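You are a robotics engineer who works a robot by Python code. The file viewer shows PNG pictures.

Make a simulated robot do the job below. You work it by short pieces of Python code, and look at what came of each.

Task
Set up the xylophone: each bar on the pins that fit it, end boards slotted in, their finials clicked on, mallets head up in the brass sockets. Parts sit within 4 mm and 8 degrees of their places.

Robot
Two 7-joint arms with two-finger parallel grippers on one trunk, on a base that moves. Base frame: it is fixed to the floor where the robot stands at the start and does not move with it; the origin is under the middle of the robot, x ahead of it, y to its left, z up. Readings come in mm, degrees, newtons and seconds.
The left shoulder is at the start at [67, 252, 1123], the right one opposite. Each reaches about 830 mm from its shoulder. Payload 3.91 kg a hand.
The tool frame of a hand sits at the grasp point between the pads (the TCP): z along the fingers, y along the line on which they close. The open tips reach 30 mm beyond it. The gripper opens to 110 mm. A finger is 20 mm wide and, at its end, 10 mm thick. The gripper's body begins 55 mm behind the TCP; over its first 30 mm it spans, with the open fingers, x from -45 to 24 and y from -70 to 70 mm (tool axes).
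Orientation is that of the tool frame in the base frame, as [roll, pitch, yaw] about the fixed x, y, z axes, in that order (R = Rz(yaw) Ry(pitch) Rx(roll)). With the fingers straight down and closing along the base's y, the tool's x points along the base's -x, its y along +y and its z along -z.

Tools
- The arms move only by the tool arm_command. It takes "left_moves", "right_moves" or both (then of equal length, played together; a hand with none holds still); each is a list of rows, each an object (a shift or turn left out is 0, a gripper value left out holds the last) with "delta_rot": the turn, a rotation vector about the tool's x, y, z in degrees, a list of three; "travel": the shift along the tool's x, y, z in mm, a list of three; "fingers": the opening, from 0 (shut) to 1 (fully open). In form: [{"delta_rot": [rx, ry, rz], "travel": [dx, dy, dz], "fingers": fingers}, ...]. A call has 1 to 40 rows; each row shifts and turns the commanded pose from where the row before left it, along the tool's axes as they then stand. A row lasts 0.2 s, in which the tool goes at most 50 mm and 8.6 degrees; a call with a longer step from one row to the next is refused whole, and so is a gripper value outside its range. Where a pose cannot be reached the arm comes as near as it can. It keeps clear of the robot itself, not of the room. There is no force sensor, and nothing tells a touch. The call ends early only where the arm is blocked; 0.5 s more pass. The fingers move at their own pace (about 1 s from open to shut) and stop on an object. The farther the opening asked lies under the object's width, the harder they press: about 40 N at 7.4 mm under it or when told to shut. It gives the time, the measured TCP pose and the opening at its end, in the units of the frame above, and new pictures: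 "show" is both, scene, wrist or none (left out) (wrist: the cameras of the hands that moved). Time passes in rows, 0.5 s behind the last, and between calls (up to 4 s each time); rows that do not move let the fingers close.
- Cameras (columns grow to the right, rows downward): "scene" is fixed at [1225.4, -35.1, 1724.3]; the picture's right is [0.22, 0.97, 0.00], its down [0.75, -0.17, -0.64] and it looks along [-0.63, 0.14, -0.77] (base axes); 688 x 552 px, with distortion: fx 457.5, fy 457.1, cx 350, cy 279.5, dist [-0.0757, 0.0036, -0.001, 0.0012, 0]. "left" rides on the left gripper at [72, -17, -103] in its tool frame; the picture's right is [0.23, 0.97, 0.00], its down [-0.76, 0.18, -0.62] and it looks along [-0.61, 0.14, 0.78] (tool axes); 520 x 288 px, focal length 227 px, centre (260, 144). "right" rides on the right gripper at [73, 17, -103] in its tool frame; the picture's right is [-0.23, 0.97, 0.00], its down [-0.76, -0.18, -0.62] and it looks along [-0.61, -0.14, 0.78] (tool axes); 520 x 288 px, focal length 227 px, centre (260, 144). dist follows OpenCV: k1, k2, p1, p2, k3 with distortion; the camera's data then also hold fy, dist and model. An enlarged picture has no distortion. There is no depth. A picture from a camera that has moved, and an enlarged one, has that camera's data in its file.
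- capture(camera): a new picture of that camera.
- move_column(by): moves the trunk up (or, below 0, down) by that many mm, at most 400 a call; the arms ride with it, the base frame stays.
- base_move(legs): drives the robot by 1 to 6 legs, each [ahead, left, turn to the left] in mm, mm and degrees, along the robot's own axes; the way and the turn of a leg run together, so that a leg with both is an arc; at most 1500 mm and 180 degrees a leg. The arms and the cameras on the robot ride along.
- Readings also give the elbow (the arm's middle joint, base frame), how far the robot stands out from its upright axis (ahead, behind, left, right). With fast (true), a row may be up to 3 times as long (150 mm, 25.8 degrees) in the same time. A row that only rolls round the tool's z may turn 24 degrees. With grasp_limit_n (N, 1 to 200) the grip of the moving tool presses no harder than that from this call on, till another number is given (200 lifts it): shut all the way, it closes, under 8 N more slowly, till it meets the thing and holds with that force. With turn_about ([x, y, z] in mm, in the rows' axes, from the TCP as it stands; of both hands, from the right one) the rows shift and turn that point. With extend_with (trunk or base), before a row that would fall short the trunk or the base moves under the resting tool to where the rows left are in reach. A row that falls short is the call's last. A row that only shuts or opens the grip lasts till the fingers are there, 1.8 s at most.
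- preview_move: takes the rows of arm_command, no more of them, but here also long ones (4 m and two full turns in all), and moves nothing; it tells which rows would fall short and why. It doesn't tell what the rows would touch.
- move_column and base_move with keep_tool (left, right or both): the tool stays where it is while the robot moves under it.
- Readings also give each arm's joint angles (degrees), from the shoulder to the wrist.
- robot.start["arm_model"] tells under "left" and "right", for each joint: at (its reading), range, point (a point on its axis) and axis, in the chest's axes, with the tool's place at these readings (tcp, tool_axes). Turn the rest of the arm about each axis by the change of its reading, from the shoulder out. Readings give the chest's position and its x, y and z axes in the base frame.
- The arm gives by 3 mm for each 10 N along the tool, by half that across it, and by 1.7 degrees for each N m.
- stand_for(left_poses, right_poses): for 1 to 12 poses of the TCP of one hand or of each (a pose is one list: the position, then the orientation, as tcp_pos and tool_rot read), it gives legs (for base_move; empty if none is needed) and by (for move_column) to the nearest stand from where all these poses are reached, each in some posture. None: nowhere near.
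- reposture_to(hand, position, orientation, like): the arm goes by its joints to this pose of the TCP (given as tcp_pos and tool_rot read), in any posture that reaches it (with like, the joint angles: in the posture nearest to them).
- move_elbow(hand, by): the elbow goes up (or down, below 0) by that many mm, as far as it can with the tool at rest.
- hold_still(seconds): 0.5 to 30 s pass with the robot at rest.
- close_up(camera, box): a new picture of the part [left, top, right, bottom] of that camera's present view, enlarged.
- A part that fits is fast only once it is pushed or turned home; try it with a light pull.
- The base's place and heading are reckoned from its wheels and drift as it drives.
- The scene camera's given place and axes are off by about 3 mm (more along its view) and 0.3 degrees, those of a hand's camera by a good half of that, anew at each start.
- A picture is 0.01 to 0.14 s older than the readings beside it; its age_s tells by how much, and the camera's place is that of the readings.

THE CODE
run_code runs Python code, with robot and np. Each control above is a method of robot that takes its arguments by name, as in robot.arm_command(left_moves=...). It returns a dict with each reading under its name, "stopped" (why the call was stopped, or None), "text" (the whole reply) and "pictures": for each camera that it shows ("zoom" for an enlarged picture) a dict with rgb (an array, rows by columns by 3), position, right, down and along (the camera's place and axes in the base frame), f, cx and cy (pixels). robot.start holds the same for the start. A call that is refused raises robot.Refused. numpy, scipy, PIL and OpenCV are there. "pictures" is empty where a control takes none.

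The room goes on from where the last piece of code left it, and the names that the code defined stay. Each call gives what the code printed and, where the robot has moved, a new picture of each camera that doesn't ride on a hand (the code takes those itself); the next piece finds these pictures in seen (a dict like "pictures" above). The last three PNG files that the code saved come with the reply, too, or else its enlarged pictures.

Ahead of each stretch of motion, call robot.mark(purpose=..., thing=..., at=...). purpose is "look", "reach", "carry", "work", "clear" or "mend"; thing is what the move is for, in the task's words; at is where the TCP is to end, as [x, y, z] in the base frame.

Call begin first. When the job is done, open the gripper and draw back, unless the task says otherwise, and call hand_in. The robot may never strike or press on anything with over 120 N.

Request:
begin()

```text
The code runs in /workdir/runs/start0.
t: 0.0
left_tcp_pos: [327.5, 424.5, 1158.7]
left_tool_rot: [-179.9, 0.0, -180.0]
left_grip_width: 109.9
left_joint angles: [42.5, 113.7, 13.1, 117.2, 124.3, -102.6, 30.7]
left_elbow: [59.8, 554.2, 1266.5]
right_tcp_pos: [428.7, -344.6, 1169.9]
right_tool_rot: [180.0, 0.1, -179.9]
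right_grip_width: 109.9
right_joint angles: [147.8, 61.4, -85.8, 104.0, -67.2, 115.2, -131.7]
right_elbow: [225.0, -529.2, 1215.6]
trunk travel left (down, up): [-387.0, 127.0]
robot x, y, heading: [-0.2, -2.9, -0.1]
stands out: [481.0, 296.0, 633.0, 599.0]
chest position: [48.1, -0.6, 1132.3]
chest axes: [[0.8832, 0.0, -0.4689], [0.0, 1.0, 0.0], [0.4689, 0.0, 0.8832]]
at 0 s; pictures: scene
```

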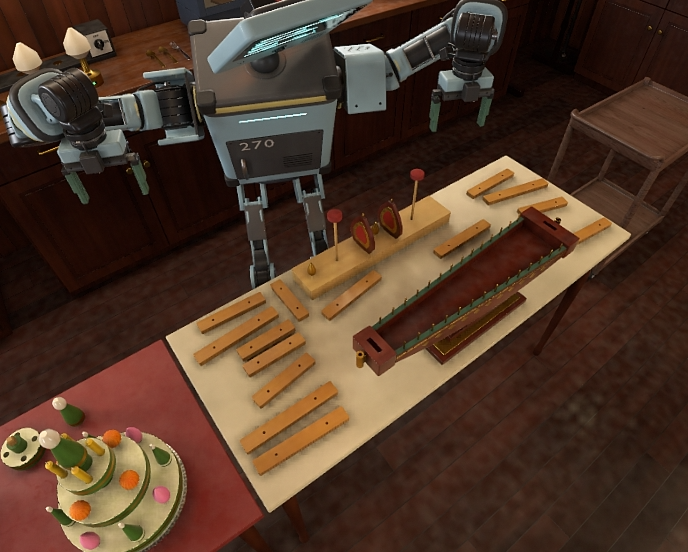

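```python
print(robot.start.keys())
for k,v in robot.start.items():
    if k not in('pictures','text'): print(k,v)
p=robot.start['pictures']['scene']
print({k:v for k,v in p.items() if k!='rgb'})
from PIL import Image
def save(p,n): Image.fromarray(np.asarray(p['rgb']).astype(np.uint8)).save(n)
Z={}
for n,b in dict(a=[170,250,400,490],b=[280,150,470,330],c=[420,150,640,330]).items():
    r=robot.close_up(camera='scene',box=b); Z[n]=r['pictures']['zoom']; save(Z[n],n+'.png')
    print({k:(v if k!='rgb' else v.shape) for k,v in Z[n].items()})
```

```text
dict_keys(['stopped', 'text', 't', 'left_tcp_pos', 'left_tool_rot', 'left_grip_width', 'left_joint angles', 'left_elbow', 'right_tcp_pos', 'right_tool_rot', 'right_grip_width', 'right_joint angles', 'right_elbow', 'trunk travel left (down, up)', 'robot x, y, heading', 'stands out', 'chest position', 'chest axes', 'pictures', 'arm_model'])
stopped None
t 0.0
left_tcp_pos [327.5, 424.5, 1158.7]
left_tool_rot [-179.9, 0.0, -180.0]
left_grip_width 109.9
left_joint angles [42.5, 113.7, 13.1, 117.2, 124.3, -102.6, 30.7]
left_elbow [59.8, 554.2, 1266.5]
right_tcp_pos [428.7, -344.6, 1169.9]
right_tool_rot [180.0, 0.1, -179.9]
right_grip_width 109.9
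right_joint angles [147.8, 61.4, -85.8, 104.0, -67.2, 115.2, -131.7]
right_elbow [225.0, -529.2, 1215.6]
trunk travel left (down, up) [-387.0, 127.0]
robot x, y, heading [-0.2, -2.9, -0.1]
stands out [481.0, 296.0, 633.0, 599.0]
chest position [48.1, -0.6, 1132.3]
chest axes [[0.8832, 0.0, -0.4689], [0.0, 1.0, 0.0], [0.4689, 0.0, 0.8832]]
arm_model {'left': {'at': [42.47, 113.74, 13.05, 117.17, 124.27, -102.55, 30.73], 'range': [[-66.0, 170.0], [-23.0, 147.0], [-147.0, 147.0], [2.0, 144.0], [-164.0, 164.0], [-115.0, 115.0], [-172.0, 172.0]], 'point': [[20.0, 182.0, 0.0], [20.0, 252.0, 0.0], [-7.1, 343.4, 29.6], [-53.1, 553.9, 123.1], [10.4, 528.1, 199.7], [143.9, 423.8, 321.9], [169.7, 423.8, 273.4]], 'axis': [[0.0, -1.0, 0.0], [0.7376, 0.0, 0.6753], [0.2718, -0.9154, -0.2969], [0.7687, 0.3921, -0.5053], [-0.6392, 0.4989, -0.5853], [-0.4515, -0.8595, -0.2396], [-0.4688, 0.0, 0.8833]], 'slides': [False, False, False, False, False, False, False], 'tcp': [233.0, 423.8, 154.1], 'tool_axes': [[-0.8833, 0.0002, -0.4688], [0.0001, 1.0, 0.0001], [0.4688, 0.0, -0.8833]]}, 'right': {'at': [147.79, 61.43, -85.78, 103.99, -67.18, 115.16, -131.71], 'range': [[-66.0, 170.0], [-23.0, 147.0], [-147.0, 147.0], [2.0, 144.0], [-164.0, 164.0], [-115.0, 115.0], [-172.0, 172.0]], 'point': [[20.0, -182.0, 0.0], [20.0, -252.0, 0.0], [45.4, -339.7, 40.4], [117.0, -530.0, 158.1], [159.8, -485.7, 240.3], [229.0, -344.7, 378.1], [254.9, -344.7, 329.5]], 'axis': [[0.0, -1.0, 0.0], [0.8461, 0.0, -0.533], [0.2549, -0.8783, 0.4046], [-0.8783, -0.0352, 0.4768], [0.3309, 0.6751, 0.6594], [-0.6587, 0.6656, -0.3509], [0.4709, 0.001, -0.8822]], 'slides': [False, False, False, False, False, False, False], 'tcp': [318.4, -344.5, 210.4], 'tool_axes': [[-0.8822, 0.0003, -0.4709], [-0.0002, 1.0, 0.001], [0.4709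, 0.001, -0.8822]]}}
{'position': array([1225.4,  -35.1, 1724.3]), 'right': array([0.224 , 0.9746, 0.    ]), 'down': array([ 0.7457, -0.1714, -0.6438]), 'along': array([-0.6275,  0.1442, -0.7652]), 'f': 457.5, 'cx': 350.0, 'cy': 279.5, 'fy': 457.1, 'dist': array([-0.0757,  0.0036, -0.001 ,  0.0012,  0.    ]), 'model': 'radial', 'age_s': 0.026}
{'position': array([1225.4,  -35.1, 1724.3]), 'right': array([0.224 , 0.9746, 0.    ]), 'down': array([ 0.7457, -0.1714, -0.6438]), 'along': array([-0.6275,  0.1442, -0.7652]), 'f': 1012.9, 'cx': 493.5, 'cy': 65.9, 'age_s': 0.026, 'rgb': (548, 688, 3)}
{'position': array([1225.4,  -35.1, 1724.3]), 'right': array([0.224 , 0.9746, 0.    ]), 'down': array([ 0.7457, -0.1714, -0.6438]), 'along': array([-0.6275,  0.1442, -0.7652]), 'f': 1378.8, 'cx': 267.8, 'cy': 394.4, 'age_s': 0.026, 'rgb': (548, 688, 3)}
{'position': array([1225.4,  -35.1, 1724.3]), 'right': array([0.224 , 0.9746, 0.    ]), 'down': array([ 0.7457, -0.1714, -0.6438]), 'along': array([-0.6275,  0.1442, -0.7652]), 'f': 1343.3, 'cx': -200.3, 'cy': 393.9, 'age_s': 0.026, 'rgb': (548, 688, 3)}
at 0 s; pictures: a.png, b.png, c.png
```

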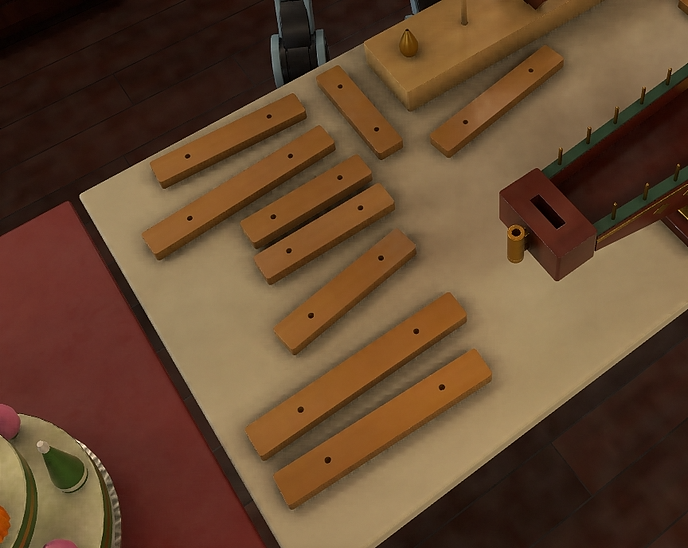

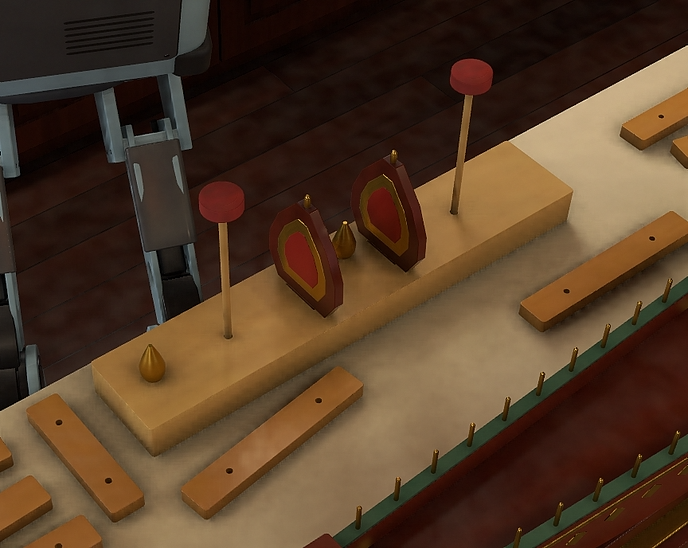

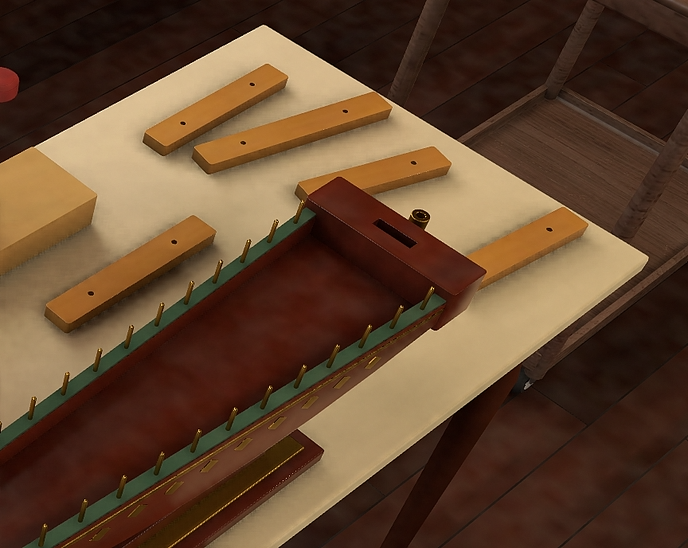

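```python
H={}
for c in('left','right'):
    r=robot.capture(camera=c); H[c]=r['pictures'][c]; save(H[c],c+'.png'); print({k:(v if k!='rgb' else v.shape) for k,v in H[c].items()})
r=robot.close_up(camera='scene',box=[340,190,590,390]); Z['d']=r['pictures']['zoom']; save(Z['d'],'d.png')
```

```text
{'position': array([ 254.8,  406. , 1262. ]), 'right': array([-2.256e-01,  9.743e-01, -1.000e-04]), 'down': array([0.762 , 0.1764, 0.6231]), 'along': array([ 0.6071,  0.1405, -0.7821]), 'f': 226.6, 'cx': 260.0, 'cy': 144.0, 'age_s': 0.021, 'rgb': (288, 520, 3)}
{'position': array([ 356.1, -327.9, 1270.5]), 'right': array([0.2278, 0.9737, 0.0019]), 'down': array([ 0.7594, -0.1789,  0.6254]), 'along': array([ 0.6093, -0.1411, -0.7802]), 'f': 226.6, 'cx': 260.0, 'cy': 144.0, 'age_s': 0.022, 'rgb': (288, 520, 3)}
at 0 s; pictures: left.png, right.png, d.png
```

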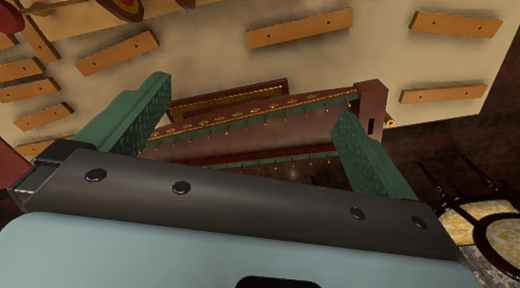

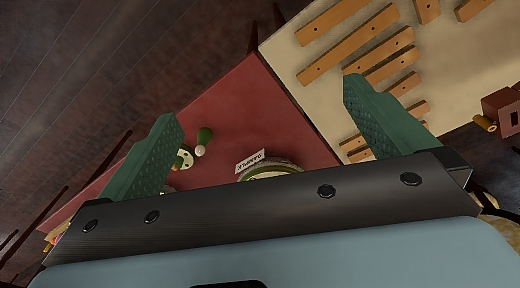

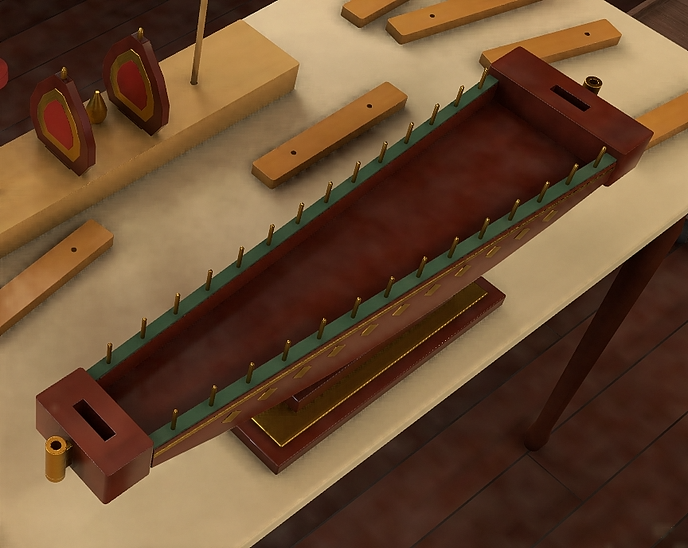

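```python
import cv2
from scipy.spatial.transform import Rotation as Rot
from scipy.optimize import least_squares
np.set_printoptions(precision=1,suppress=True,linewidth=160)
def Rc(p):
    M=np.array([p['right'],p['down'],p['along']],float)
    U,S,Vt=np.linalg.svd(M); return U@Vt
def ray(p,u,v):
    d=Rc(p).T@np.array([(u-p['cx'])/p['f'],(v-p['cy'])/p['f'],1.]); return np.array(p['position'],float),d/np.linalg.norm(d)
def onz(p,u,v,z):
    o,d=ray(p,u,v); return o+d*(z-o[2])/d[2]
def proj(p,P):
    q=(np.asarray(P,float)-p['position'])@Rc(p).T
    return np.stack([p['cx']+p['f']*q[...,0]/q[...,2],p['cy']+p['f']*q[...,1]/q[...,2]],-1)
def tri(obs):
    A=np.zeros((3,3));b=np.zeros(3);rs=[]
    for p,u,v in obs:
        o,d=ray(p,u,v);M=np.eye(3)-np.outer(d,d);A+=M;b+=M@o;rs.append((o,M))
    X=np.linalg.solve(A,b); return X,[round(float(np.linalg.norm(M@(X-o))),1) for o,M in rs]
def zoom(cam,box,name=None):
    z=robot.close_up(camera=cam,box=[int(b) for b in box])['pictures']['zoom']
    if name: save(z,name+'.png'); Z[name]=z
    return z
zoom('left',[230,0,520,160],'L1');zoom('left',[0,0,260,144],'L2');zoom('right',[270,0,520,150],'R1')
for n in('L1','L2','R1'): print(Z[n]['rgb'].shape,Z[n]['f'],Z[n]['cx'],Z[n]['cy'],Z[n]['along'])
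```

```text
(288, 520, 3) 406.2 53.8 258.2 [ 0.6  0.1 -0.8]
(288, 520, 3) 453.1 520.0 288.0 [ 0.6  0.1 -0.8]
(288, 520, 3) 435.0 20.8 276.5 [ 0.6 -0.1 -0.8]
at 0 s; pictures: L1.png, L2.png, R1.png
```

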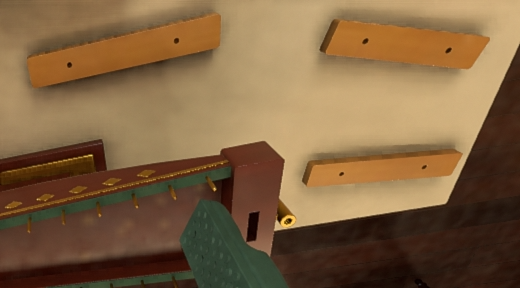

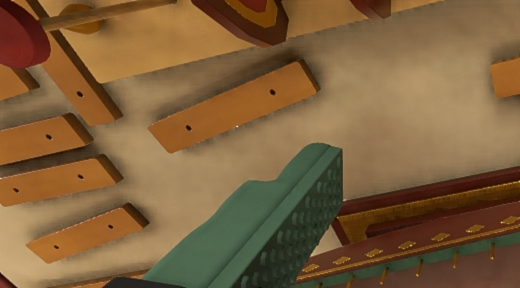

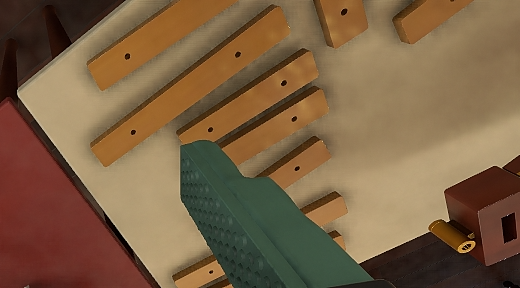

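```python
def mosaic(box=(150,140,650,520),F=2745.):
    tiles=[]
    for y in range(box[1],box[3],80):
        for x in range(box[0],box[2],100):
            x0=min(x,688-114);y0=min(y,552-91)
            tiles.append(zoom('scene',[x0,y0,x0+114,y0+91]))
    s=F/457.5
    cx=(350-box[0]+15)*s;cy=(279.5-box[1]+10)*s
    W=int((box[2]-box[0]+35)*s);Hh=int((box[3]-box[1]+25)*s)
    acc=np.zeros((Hh,W,3),np.float32);w=np.zeros((Hh,W),np.float32)
    for t in tiles:
        k=F/t['f'];M=np.array([[k,0,cx-k*t['cx']],[0,k,cy-k*t['cy']]])
        im=t['rgb'].astype(np.float32);h_,w_=im.shape[:2]
        ww=np.minimum(np.minimum(np.arange(h_),np.arange(h_)[::-1])[:,None],np.minimum(np.arange(w_),np.arange(w_)[::-1])[None,:]).astype(np.float32)
        a=cv2.warpAffine(ww,M,(W,Hh));acc+=cv2.warpAffine(im,M,(W,Hh))*a[...,None];w+=a
    out=dict(tiles[0]);out.update(rgb=(acc/np.maximum(w,1e-6)[...,None]).astype(np.uint8),f=F,cx=cx,cy=cy)
    return out
M0=mosaic()
print(M0['rgb'].shape,M0['cx'],M0['cy'])
import pickle; pickle.dump((M0,Z,H),open('m0.pkl','wb'))
def crop(p,box,name,scale=1.0,gain=1.0):
    im=p['rgb'][box[1]:box[3],box[0]:box[2]]
    im=cv2.resize(im,None,fx=scale,fy=scale,interpolation=cv2.INTER_AREA if scale<1 else cv2.INTER_CUBIC)
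    if gain!=1: im=(255*(im/255.)**(1/gain)).astype(np.uint8)
    Image.fromarray(im).save(name+'.png')
crop(M0,[0,0,3210,2430],'mos',0.4)
```

```text
(2430, 3210, 3) 1290.0 897.0
at 0 s; pictures: mos.png
```

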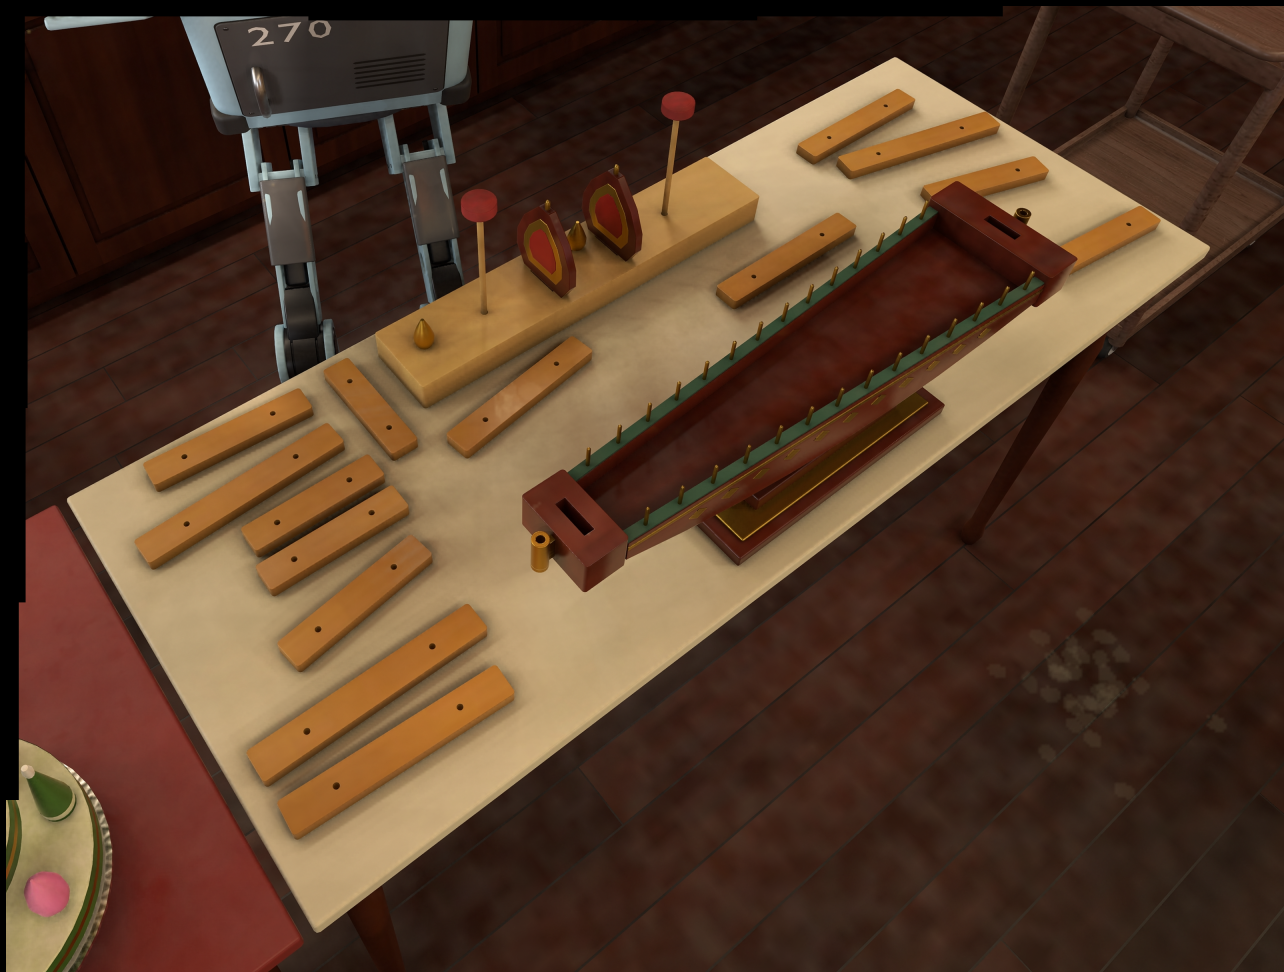

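```python
def blob(p,u,v,r=14,dark=True):
    for _ in range(3):
        u0,v0=int(round(u)),int(round(v))
        g=p['rgb'][max(v0-r,0):v0+r+1,max(u0-r,0):u0+r+1,0].astype(float)
        bg=np.median(g); lo=g.min()
        w=np.clip((bg-g)/(bg-lo)-0.3,0,0.45)
        n,lab=cv2.connectedComponents((w>0).astype(np.uint8))
        yy,xx=np.mgrid[:g.shape[0],:g.shape[1]]; yy=yy+max(v0-r,0); xx=xx+max(u0-r,0)
        k=np.unravel_index(np.argmax(w/(1+0.05*np.hypot(xx-u,yy-v))),w.shape)
        w=w*(lab==lab[k])
        u,v=(w*xx).sum()/w.sum(),(w*yy).sum()/w.sum()
    return np.array([u,v])
hp={'A':[(184,457),(272,413)],'B':[(186,524),(295,456)],'C':[(277,522),(349,480)],'D':[(294,559),(371,513)],'E':[(318,629),(394,567)],
'F':[(307,731),(432,646)],'G':[(336,786),(460,707)],'H':[(349,381),(389,427)],'I':[(485,420),(556,364)],'J':[(754,276),(822,234)],
'K':[(829,138),(885,106)],'L':[(878,153),(962,128)],'M':[None,(1017,170)],'N':[None,(1129,224)]}
HP={k:[None if q is None else blob(M0,q[0]/0.4,q[1]/0.4,18) for q in v] for k,v in hp.items()}
def T(k,i,n,u,v):
    b=blob(Z[n],u,v,6); X,e=tri([(M0,*HP[k][i]),(Z[n],*b)]); print(k,i,n,b,X,e); return X
T('J',0,'L1',69,65);T('J',1,'L1',177,41);T('M',1,'L1',448,50);T('N',1,'L1',424,167)
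T('I',0,'L2',188,128);T('I',1,'L2',272,92);T('H',1,'L2',80,94);T('C',1,'L2',48,137);T('D',1,'L2',80,172);T('E',1,'L2',110,226)
T('A',0,'R1',127,56);T('B',0,'R1',133,132);T('B',1,'R1',238,54);T('C',0,'R1',210,129);T('C',1,'R1',284,83);T('D',1,'R1',294,119);T('E',1,'R1',297,168);T('H',1,'R1',344,12);T('F',0,'R1',210,272)
crop(M0,[1250,1050,1750,1500],'a',2,1.4);crop(M0,[2250,400,2750,800],'b',2,1.4);crop(M0,[920,400,1720,1020],'c',1.4,1.3)
```

```text
J 0 L1 [69.  64.5] [367.3 455.2 757. ] [6.2, 6.2]
J 1 L1 [176.   40.2] [316.1 566.6 755.1] [6.7, 6.7]
M 1 L1 [448.1  50. ] [253.9 879.9 747.4] [6.5, 6.5]
N 1 L1 [423.8 166.7] [384.  965.5 747.6] [5.9, 5.9]
I 0 L2 [188.1 127.5] [508.3  91.2 759. ] [4.1, 4.1]
I 1 L2 [272.1  91.8] [448.2 186.3 759.2] [4.7, 4.7]
H 1 L2 [79.5 93.8] [495.5 -12.9 759.4] [3.5, 3.5]
C 1 L2 [ 48.4 136.5] [553.9 -63.9 759.1] [3.3, 3.3]
D 1 L2 [ 80.1 176.3] [599.1 -46.9 758.7] [3.4, 3.4]
E 1 L2 [110.2 226.2] [666.5 -34.5 758.4] [3.5, 3.5]
A 0 R1 [127.  56.] [ 486.1 -235.   754.6] [5.1, 5.1]
B 0 R1 [132.7 131.8] [ 571.6 -235.2  754.6] [4.6, 4.6]
B 1 R1 [237.3  54.1] [ 512.  -118.1  752.8] [4.9, 4.9]
C 0 R1 [210.  129.3] [ 590.3 -144.6  753.3] [4.5, 4.5]
C 1 R1 [283.4  82.7] [554.7 -65.5 752.5] [4.6, 4.6]
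D 1 R1 [293.9 118.5] [600.2 -48.  752.4] [4.3, 4.3]
E 1 R1 [296.8 168.2] [667.8 -35.2 752.7] [4.0, 4.0]
H 1 R1 [343.6  11.5] [495.7 -14.  751.3] [4.7, 4.7]
F 0 R1 [210.7 271.6] [ 815.1 -136.7  754. ] [3.5, 3.5]
at 0 s; pictures: a.png, b.png, c.png
```

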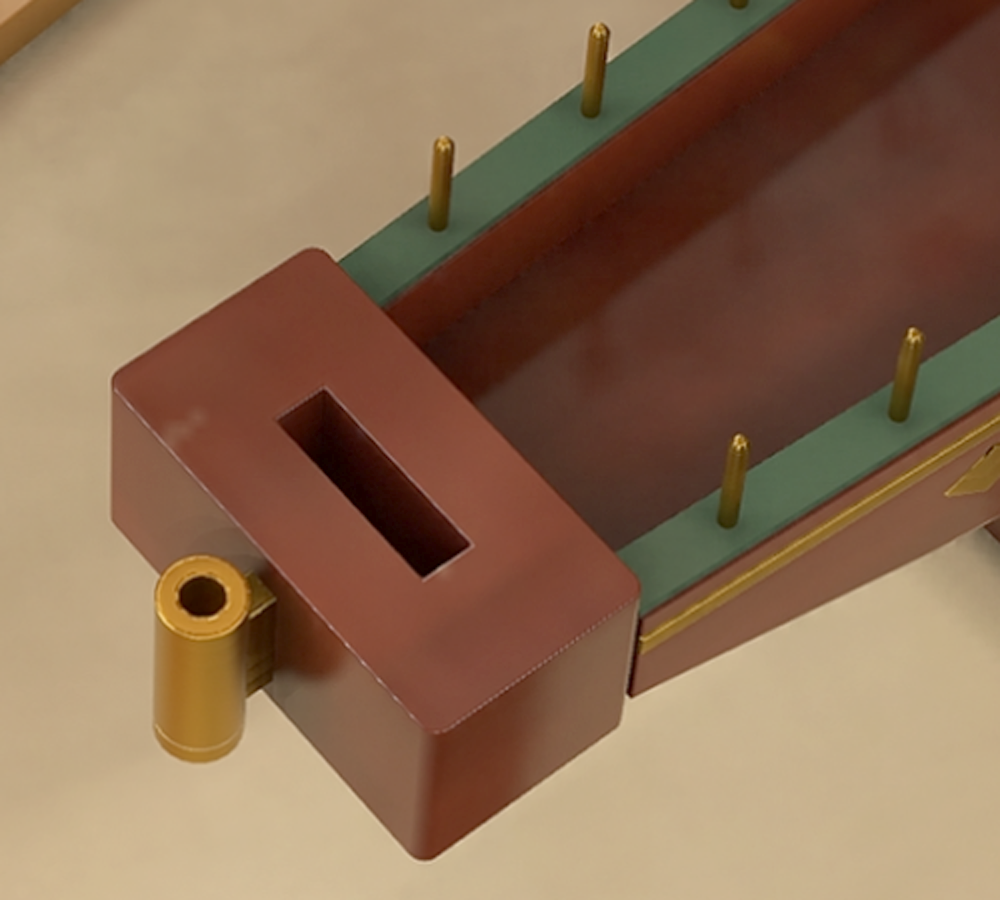

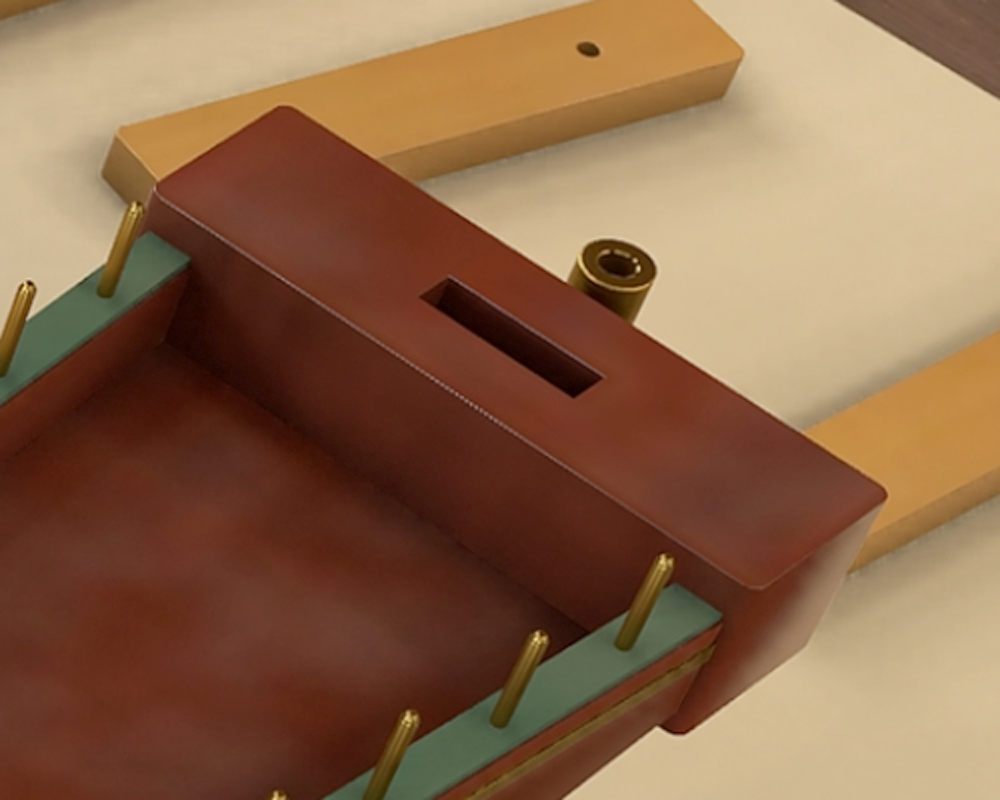

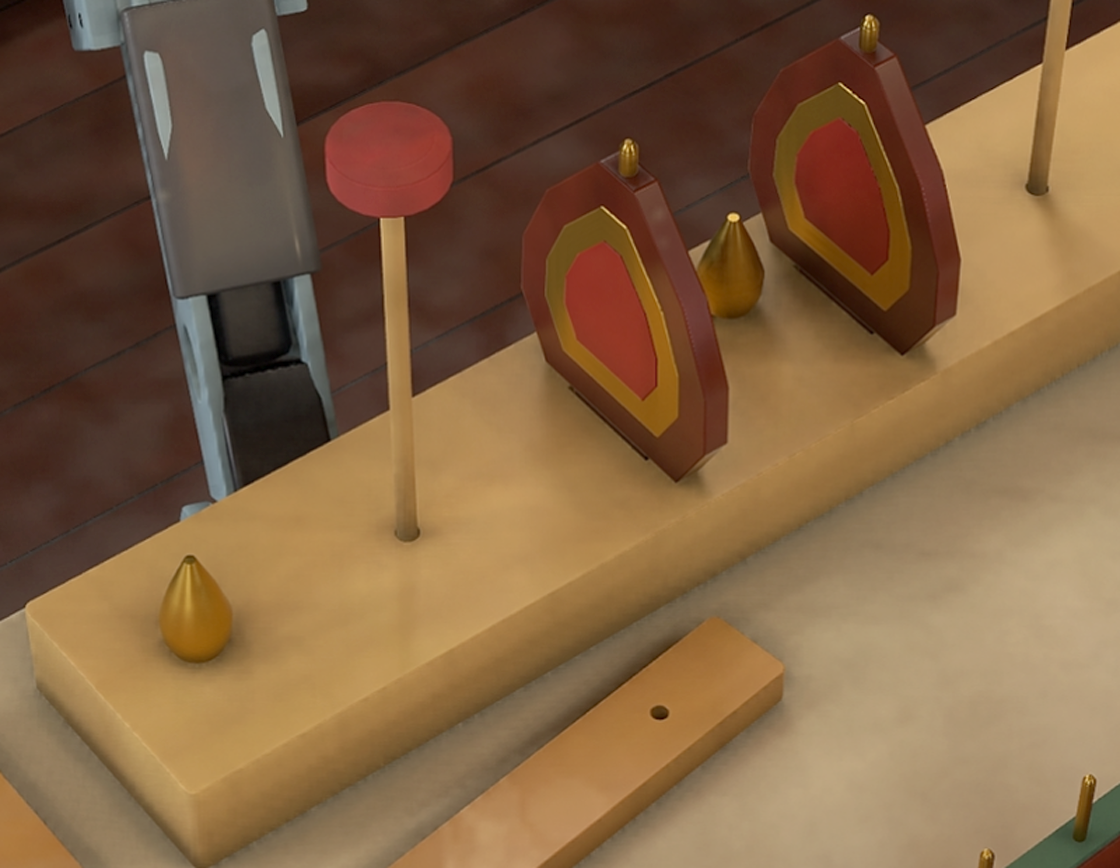

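```python
zoom('left',[290,70,410,150],'L3');zoom('left',[180,70,300,150],'L4');zoom('right',[440,70,520,150],'R2')
def big(n,s=2,g=1.4): crop(Z[n],[0,0,Z[n]['rgb'].shape[1],Z[n]['rgb'].shape[0]],n,s,g)
big('L3');big('L4');big('R2')
```

```text
at 0 s; pictures: L3.png, L4.png, R2.png
```

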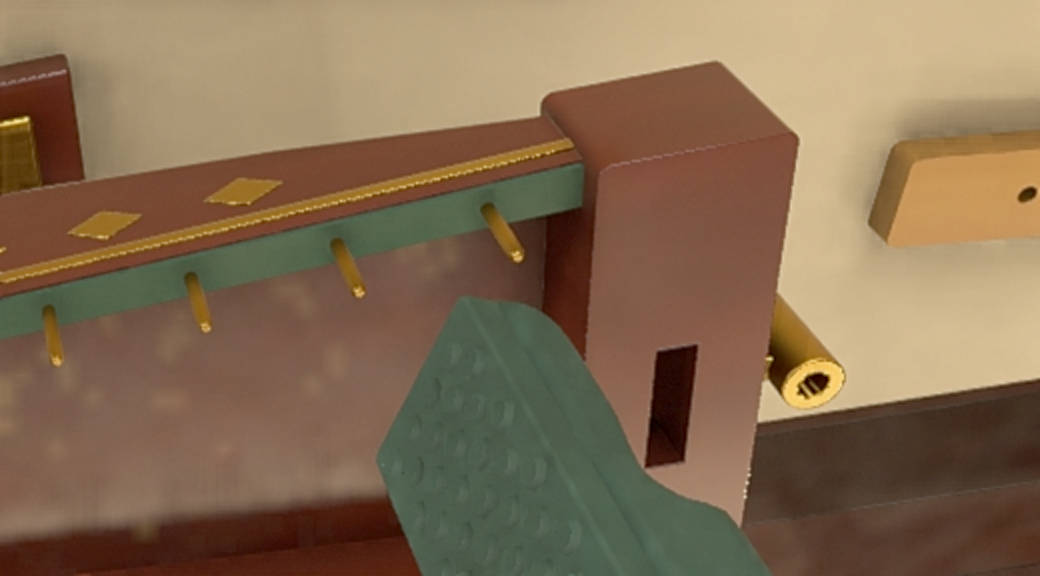

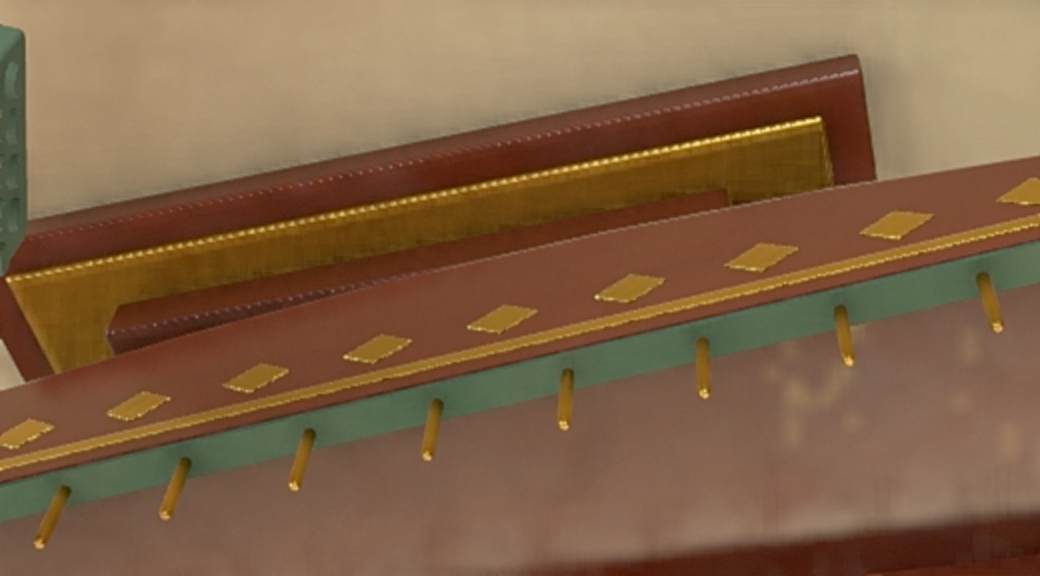

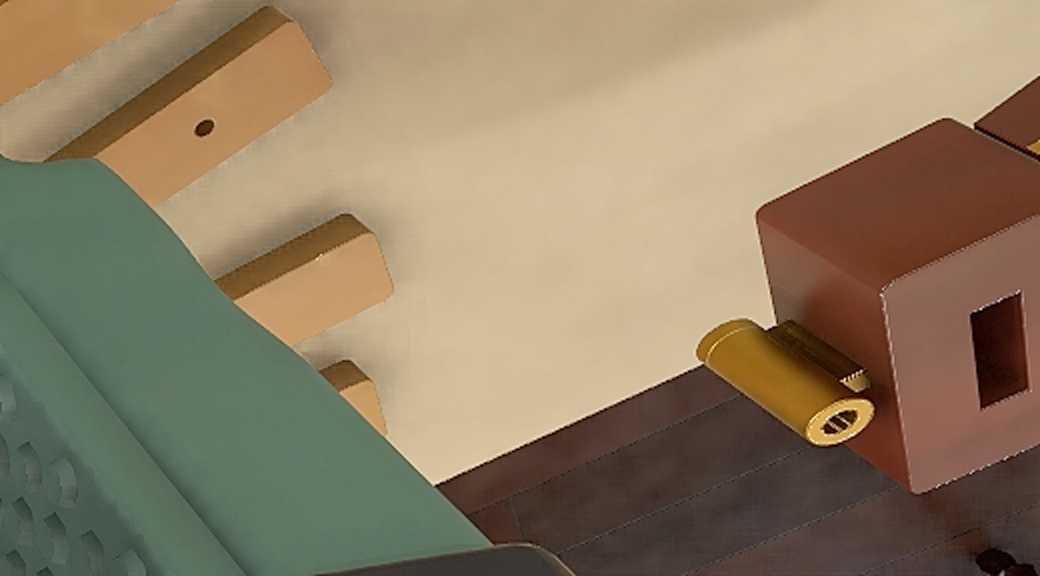

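```python
crop(M0,[1420,800,2000,1360],'a',2,1.3);crop(M0,[1900,460,2640,1110],'b',1.7,1.3)
```

```text
at 0 s; pictures: a.png, b.png
```

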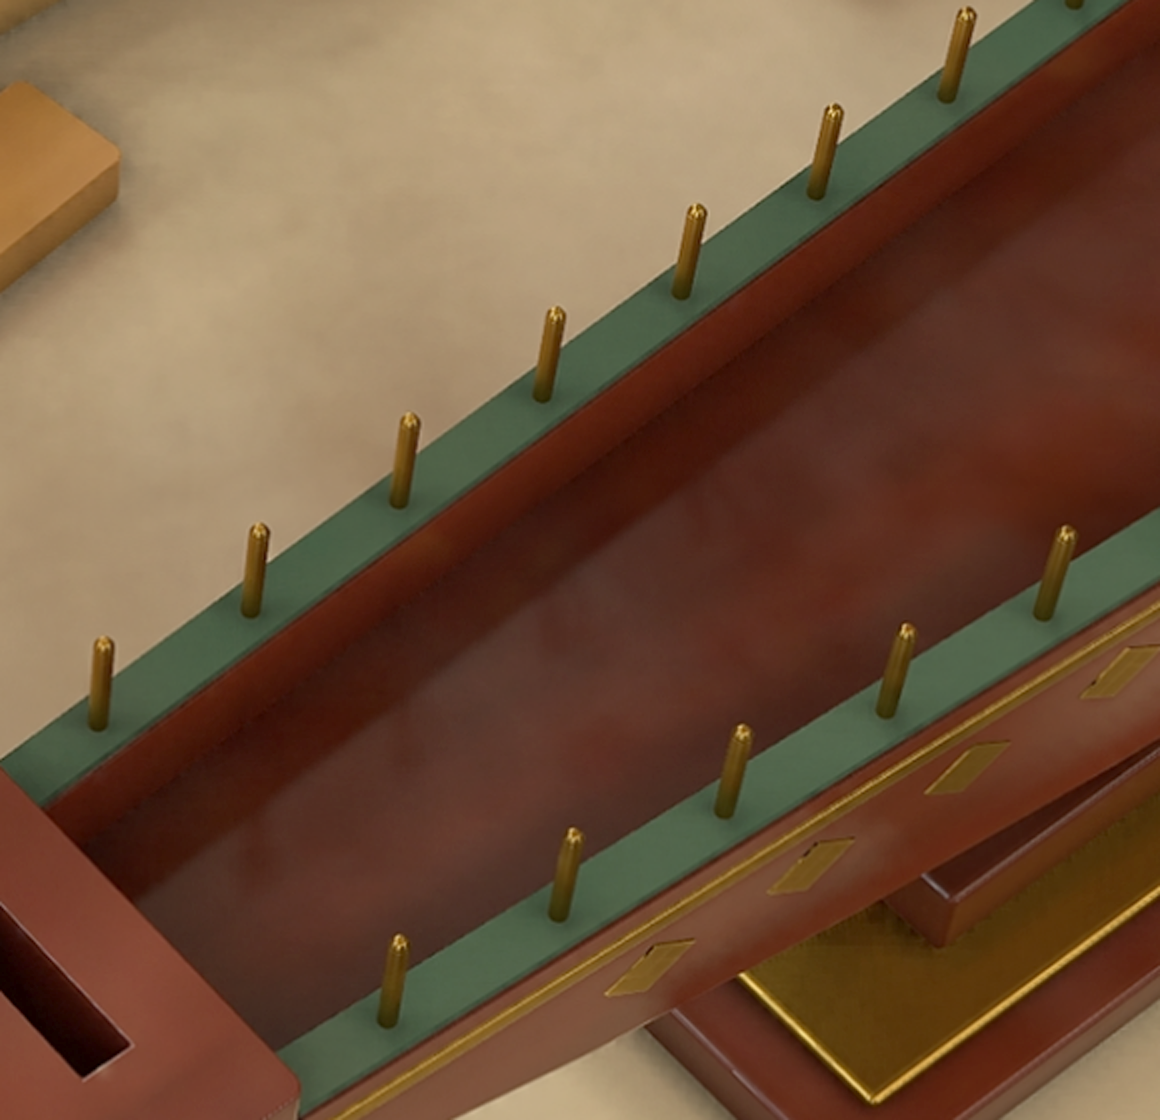

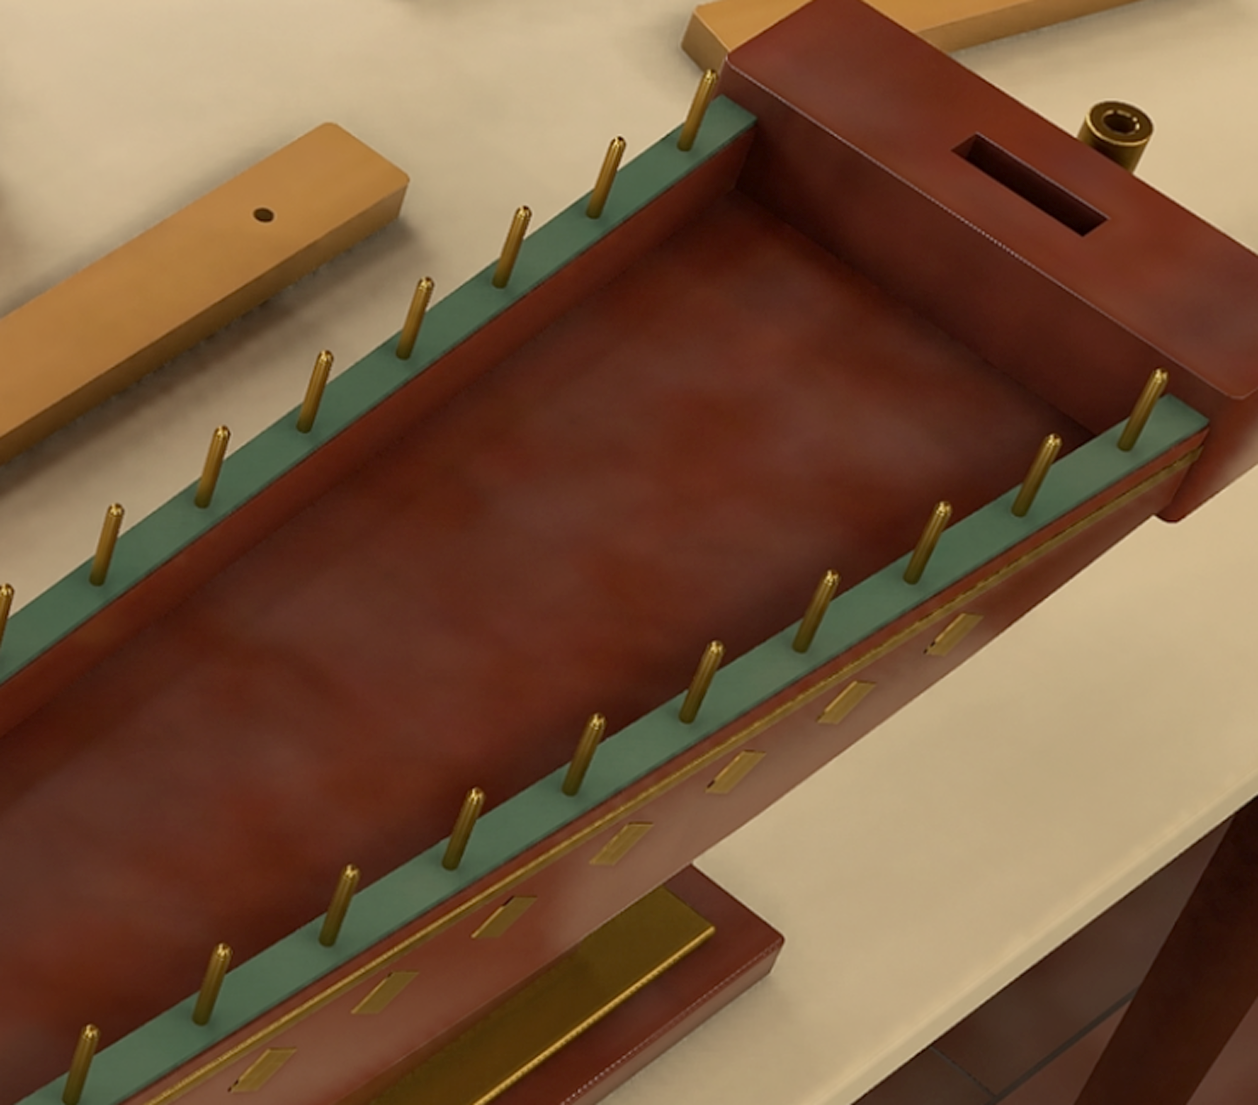

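```python
r=robot.capture(camera='left');print(r.keys());print(r['text'])
np.set_printoptions(precision=4)
print({k:v for k,v in r['pictures']['left'].items() if k!='rgb'})
r=robot.capture(camera='right');print({k:v for k,v in r['pictures']['right'].items() if k!='rgb'})
print(robot.start['text'])
print([a for a in dir(robot) if not a.startswith('_')])
r=robot.preview_move(left_moves=[{'travel':[0,0,10]}]);print(r)
np.set_printoptions(precision=1)
```

```text
dict_keys(['stopped', 'text', 'taken', 'pictures'])
taken
{'position': array([ 254.8,  406. , 1262. ]), 'right': array([-0.2256,  0.9743, -0.0001]), 'down': array([0.762 , 0.1764, 0.6231]), 'along': array([ 0.6071,  0.1405, -0.7821]), 'f': 226.6, 'cx': 260.0, 'cy': 144.0, 'age_s': 0.021}
{'position': array([ 356.1, -327.9, 1270.5]), 'right': array([0.2278, 0.9737, 0.0019]), 'down': array([ 0.7594, -0.1789,  0.6254]), 'along': array([ 0.6093, -0.1411, -0.7802]), 'f': 226.6, 'cx': 260.0, 'cy': 144.0, 'age_s': 0.022}
t: 0.0
left_tcp_pos: [327.5, 424.5, 1158.7]
left_tool_rot: [-179.9, 0.0, -180.0]
left_grip_width: 109.9
left_joint angles: [42.5, 113.7, 13.1, 117.2, 124.3, -102.6, 30.7]
left_elbow: [59.8, 554.2, 1266.5]
right_tcp_pos: [428.7, -344.6, 1169.9]
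right_tool_rot: [180.0, 0.1, -179.9]
right_grip_width: 109.9
right_joint angles: [147.8, 61.4, -85.8, 104.0, -67.2, 115.2, -131.7]
right_elbow: [225.0, -529.2, 1215.6]
trunk travel left (down, up): [-387.0, 127.0]
robot x, y, heading: [-0.2, -2.9, -0.1]
stands out: [481.0, 296.0, 633.0, 599.0]
chest position: [48.1, -0.6, 1132.3]
chest axes: [[0.8832, 0.0, -0.4689], [0.0, 1.0, 0.0], [0.4689, 0.0, 0.8832]]
['Refused', 'start']
{'stopped': None, 'text': 'every row is in reach', 'every row is in reach': '', 'pictures': {}}
at 0 s; pictures: scene
```

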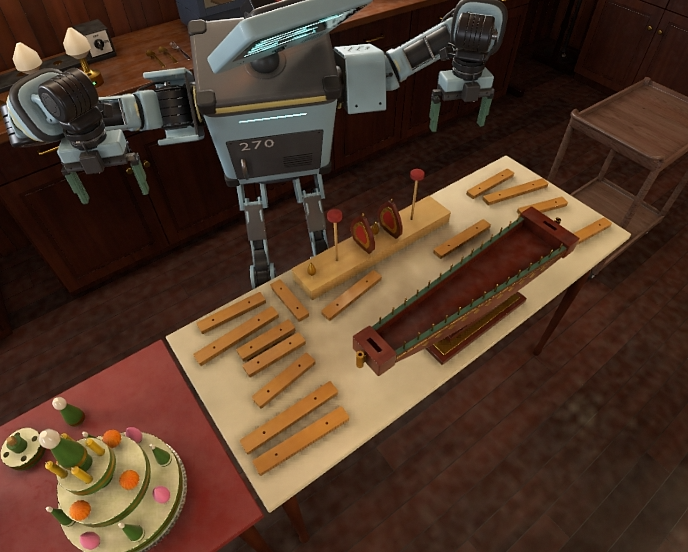

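```python
_blob=blob
def blob(p,u,v,r=14): return _blob(p,u-.5,v-.5,r)+.5
HP={k:[None if q is None else q+.5 for q in v] for k,v in HP.items()}
def meta(p): return {k:v for k,v in p.items() if k!='rgb'}
OBS=[]  # (cam, shot id, meta, feature, u, v, sigma_px)
def add(cam,shot,p,feat,u,v,s): OBS.append((cam,shot,meta(p),feat,float(u),float(v),s))
for k,v in HP.items():
    for i,q in enumerate(v):
        if q is not None: add('scene','S',M0,('hole',k,i),*q,0.7)
for k,i,n,u,v in [('J',0,'L1',69,65),('J',1,'L1',177,41),('M',0,'L1',365,41),('M',1,'L1',448,50),('N',0,'L1',342,173),('N',1,'L1',424,167),('I',0,'L2',188,128),('I',1,'L2',272,92),('H',1,'L2',80,94),('C',1,'L2',48,137),('D',1,'L2',80,176),('D',0,'L2',16,190),('E',1,'L2',110,226),('E',0,'L2',56,247),
 ('A',0,'R1',127,56),('B',0,'R1',133,132),('B',1,'R1',238,54),('C',0,'R1',210,129),('C',1,'R1',284,83),('D',1,'R1',294,119),('E',1,'R1',297,168),('H',1,'R1',344,12),('F',0,'R1',210,272)]:
    add('left' if n[0]=='L' else 'right',n[0]+'0',Z[n],('hole',k,i),*blob(Z[n],u,v,6),0.3)
A_=lambda u,v:(1420+u/2,800+v/2); B_=lambda u,v:(1900+u/1.7,460+v/1.7)
for i,q in enumerate([(103,643),(259,530),(410,419),(556,313),(697,210),(834,110),(966,14)]): add('scene','S',M0,('tip',i,0),*A_(*q),1)
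for i,q in enumerate([(98,723),(251,610),(399,501),(542,395),(681,292),(816,192),(948,95)]): add('scene','S',M0,('foot',i,0),*A_(*q),1)
for i,q in enumerate([(400,941),(574,834),(743,731),(906,630),(1065,533)]): add('scene','S',M0,('tip',i,1),*A_(*q),1)
for i,q in enumerate([(387,1019),(559,914),(726,810),(886,709),(1044,613)]): add('scene','S',M0,('foot',i,1),*A_(*q),1)
for i,q in enumerate([(115,509),(221,431),(324,356),(426,283),(523,212),(618,143),(710,75)]): add('scene','S',M0,('tip',i+7,0),*B_(*q),1)
for i,q in enumerate([(98,578),(203,501),(305,426),(405,352),(501,281),(594,212),(686,144)]): add('scene','S',M0,('foot',i+7,0),*B_(*q),1)
for i,q in enumerate([(223,949),(351,871),(476,794),(597,719),(715,647),(830,576),(942,507),(1051,440),(1159,374)]): add('scene','S',M0,('tip',i+5,1),*B_(*q),1)
for i,q in enumerate([(201,1017),(327,939),(450,862),(570,788),(687,715),(801,645),(912,576),(1020,509),(1126,443)]): add('scene','S',M0,('foot',i+5,1),*B_(*q),1)
for n,L in (('L3',[(13,517,256,488,209),(12,360,292,337,244),(11,206,327,191,277)]),('L4',[(10,849,361,841,311),(9,704,393,703,343),(8,565,425,567,374),(7,428,456,437,404),(6,295,486,309,434),(5,166,515,185,463),(4,41,544,65,490)])):
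    for i,a,b,c,d in L: add('left','L0',Z[n],('tip',i,0),a/2,b/2,.6); add('left','L0',Z[n],('foot',i,0),c/2,d/2,.8)
# sockets and slot corners
a_=lambda u,v:(1250+u/2,1050+v/2); b_=lambda u,v:(2250+u/2,400+v/2)
for f,q in dict(sockR=a_(202,596),slR0=a_(275,419),slR1=a_(326,387),slR2=a_(473,546),slR3=a_(423,579),sockL=b_(615,263),slL0=b_(418,297),slL1=b_(449,276),slL2=b_(604,377),slL3=b_(575,399)).items(): add('scene','S',M0,('pt',f),*q,1)
for f,q in dict(sockL=(813,385),slL0=(656,350),slL1=(698,344),slL2=(685,463),slL3=(645,468)).items(): add('left','L0',Z['L3'],('pt',f),q[0]/2,q[1]/2,.6)
for f,q in dict(sockR=(840,421),slR0=(970,312),slR1=(1021,291),slR2=(1029,390),slR3=(980,410)).items(): add('right','R0',Z['R2'],('pt',f),q[0]/2,q[1]/2,.6)
PAR={'scene':np.zeros(6),'left':np.zeros(6),'right':np.zeros(6),'xy':np.array([560.,380,np.radians(115),45,85,5,880,22]),'zb':np.array([755.])}
def pinpos(P,i,s,tip=True):
    x,y,a,p,s0,ds,zf,h=P['xy']; e=np.array([np.cos(a),np.sin(a),0]); n=np.array([np.sin(a),-np.cos(a),0])
    return np.array([x,y,zf+(h if tip else 0)])+e*(i-6.5)*p+n*(s-.5)*(s0+ds*i)
def fpos(P,f):
    if f[0] in('tip','foot'): return pinpos(P,f[1],f[2],f[0]=='tip')
    if f[0]=='hole': return np.r_[P[f],P['zb']]
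    return P[f]
def corr(P,cam,shot,p):
    c=P[cam];R=Rc(p);pos=np.array(p['position'],float)+R.T@c[:3];R=Rot.from_rotvec(np.radians(c[3:])).as_matrix()@R
    if ('shot',shot) in P:
        s=P[('shot',shot)];pos=pos+s[:3];R=R@Rot.from_rotvec(np.radians(s[3:])).as_matrix().T
    q=dict(p);q.update(position=pos,right=R[0],down=R[1],along=R[2]);return q
def solve(verbose=True):
    for cam,shot,p,f,u,v,s in OBS:
        if cam!='scene' and ('shot',shot) not in PAR: PAR[('shot',shot)]=np.zeros(6)
        if f[0]=='hole' and f not in PAR: PAR[f]=onz(p,u,v,755)[:2]
        if f[0]=='pt' and f not in PAR: PAR[f]=onz(p,u,v,900)
    keys=list(PAR);ix=np.cumsum([0]+[len(PAR[k]) for k in keys])
    un=lambda x:{k:x[ix[i]:ix[i+1]] for i,k in enumerate(keys)}
    groups={}
    for o in OBS: groups.setdefault((o[0],o[1],o[2]['f'],o[2]['cx'],o[2]['cy']),[]).append(o)
    def res(x):
        P=un(x);r=[]
        for g in groups.values():
            q=corr(P,g[0][0],g[0][1],g[0][2]); X=np.array([fpos(P,o[3]) for o in g])
            r.append(((proj(q,X)-np.array([o[4:6] for o in g]))/np.array([o[6] for o in g])[:,None]).ravel())
        r.append(P['scene']/[3,3,5,.3,.3,.3]);r.append(P['left']/[1.7,1.7,2.5,.17,.17,.17]);r.append(P['right']/[1.7,1.7,2.5,.17,.17,.17])
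        for k in keys:
            if k[0]=='shot': r.append(P[k]/[.8,.8,.8,.05,.05,.05])
        return np.concatenate(r)
    s=least_squares(res,np.concatenate([PAR[k] for k in keys]),x_scale='jac',loss='soft_l1',f_scale=2)
    PAR.update(un(s.x)); cov=np.linalg.pinv(s.jac.T@s.jac); sd=un(np.sqrt(np.diag(cov)))
    if verbose:
        print('rms',np.sqrt(np.mean(s.fun**2)))
        for k in keys:
            if k[0]!='hole': print(k,np.round(PAR[k],2).tolist(),np.round(sd[k],2).tolist())
        j=0
        for g in groups.values():
            for o in g:
                if np.hypot(*s.fun[j:j+2])>3: print('  out',o[1],o[3],s.fun[j:j+2])
                j+=2
solve()
for k in hp:
    a,b=fpos(PAR,('hole',k,0)),fpos(PAR,('hole',k,1));d=b-a
    print(k,(a+b)/2,round(np.linalg.norm(d),1),round(np.degrees(np.arctan2(d[1],d[0])),1),round((np.linalg.norm(d)-PAR['xy'][4])/PAR['xy'][5],2))
print(np.degrees(PAR['xy'][2]))
```

```text
rms 0.38265238050112704
scene [-0.67, 1.54, 1.83, 0.02, 0.41, 0.29] [2.01, 2.11, 3.04, 0.05, 0.08, 0.08]
left [0.16, 0.25, 0.21, -0.08, -0.08, -0.06] [1.56, 1.46, 1.77, 0.1, 0.09, 0.09]
right [-0.04, -0.06, -1.22, -0.1, 0.03, -0.06] [1.55, 1.44, 1.83, 0.12, 0.13, 0.12]
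xy [590.18, 408.48, 2.01, 39.98, 81.79, 4.46, 864.95, 25.27] [1.72, 1.68, 0.0, 0.13, 0.32, 0.03, 2.09, 0.17]
zb [754.22] [2.36]
('shot', 'L0') [0.05, 0.05, 0.02, 0.01, 0.01, 0.0] [0.78, 0.79, 0.78, 0.05, 0.05, 0.05]
('shot', 'R0') [-0.09, 0.01, 0.09, 0.0, 0.01, -0.01] [0.78, 0.78, 0.78, 0.05, 0.05, 0.05]
('pt', 'sockR') [737.37, 92.34, 874.06] [1.87, 1.41, 2.2]
('pt', 'slR0') [704.23, 113.73, 873.78] [1.81, 1.4, 2.2]
('pt', 'slR1') [699.68, 124.43, 873.97] [1.8, 1.41, 2.21]
('pt', 'slR2') [737.85, 141.94, 874.01] [1.87, 1.43, 2.24]
('pt', 'slR3') [742.59, 131.32, 873.93] [1.88, 1.43, 2.23]
('pt', 'sockL') [442.78, 723.99, 874.62] [1.92, 2.49, 2.13]
('pt', 'slL0') [442.73, 675.39, 873.75] [1.87, 2.35, 2.13]
('pt', 'slL1') [438.13, 685.47, 874.08] [1.88, 2.38, 2.13]
('pt', 'slL2') [475.81, 703.27, 874.19] [1.91, 2.43, 2.13]
('pt', 'slL3') [480.55, 693.44, 873.64] [1.9, 2.4, 2.13]
A [ 467.9 -190.3  754.2] 104.1 111.4 5.01
B [ 542.6 -180.5  754.2] 131.0 117.3 11.03
C [ 572.9 -108.9  754.2] 86.3 114.6 1.01
D [618.9 -93.5 754.2] 90.7 114.2 2.01
E [693.2 -79.2 754.2] 95.2 122.3 3.0
F [787.5 -77.6 754.2] 135.5 114.5 12.06
G [846.4 -60.  754.2] 126.6 111.5 10.04
H [458.9 -36.  754.2] 81.8 24.7 0.0
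I [478.1 133.8 754.2] 113.2 122.5 7.03
J [339.4 506.7 754.2] 122.0 114.9 9.02
K [109.3 700.9 754.2] 117.5 114.7 8.0
L [167.5 768.  754.2] 139.7 101.0 12.99
M [259.8 818.2 754.2] 99.5 97.6 3.98
N [398.4 901.3 754.2] 108.4 108.3 5.96
114.99993757527767
at 0 s; pictures: none, as the robot has not moved
```

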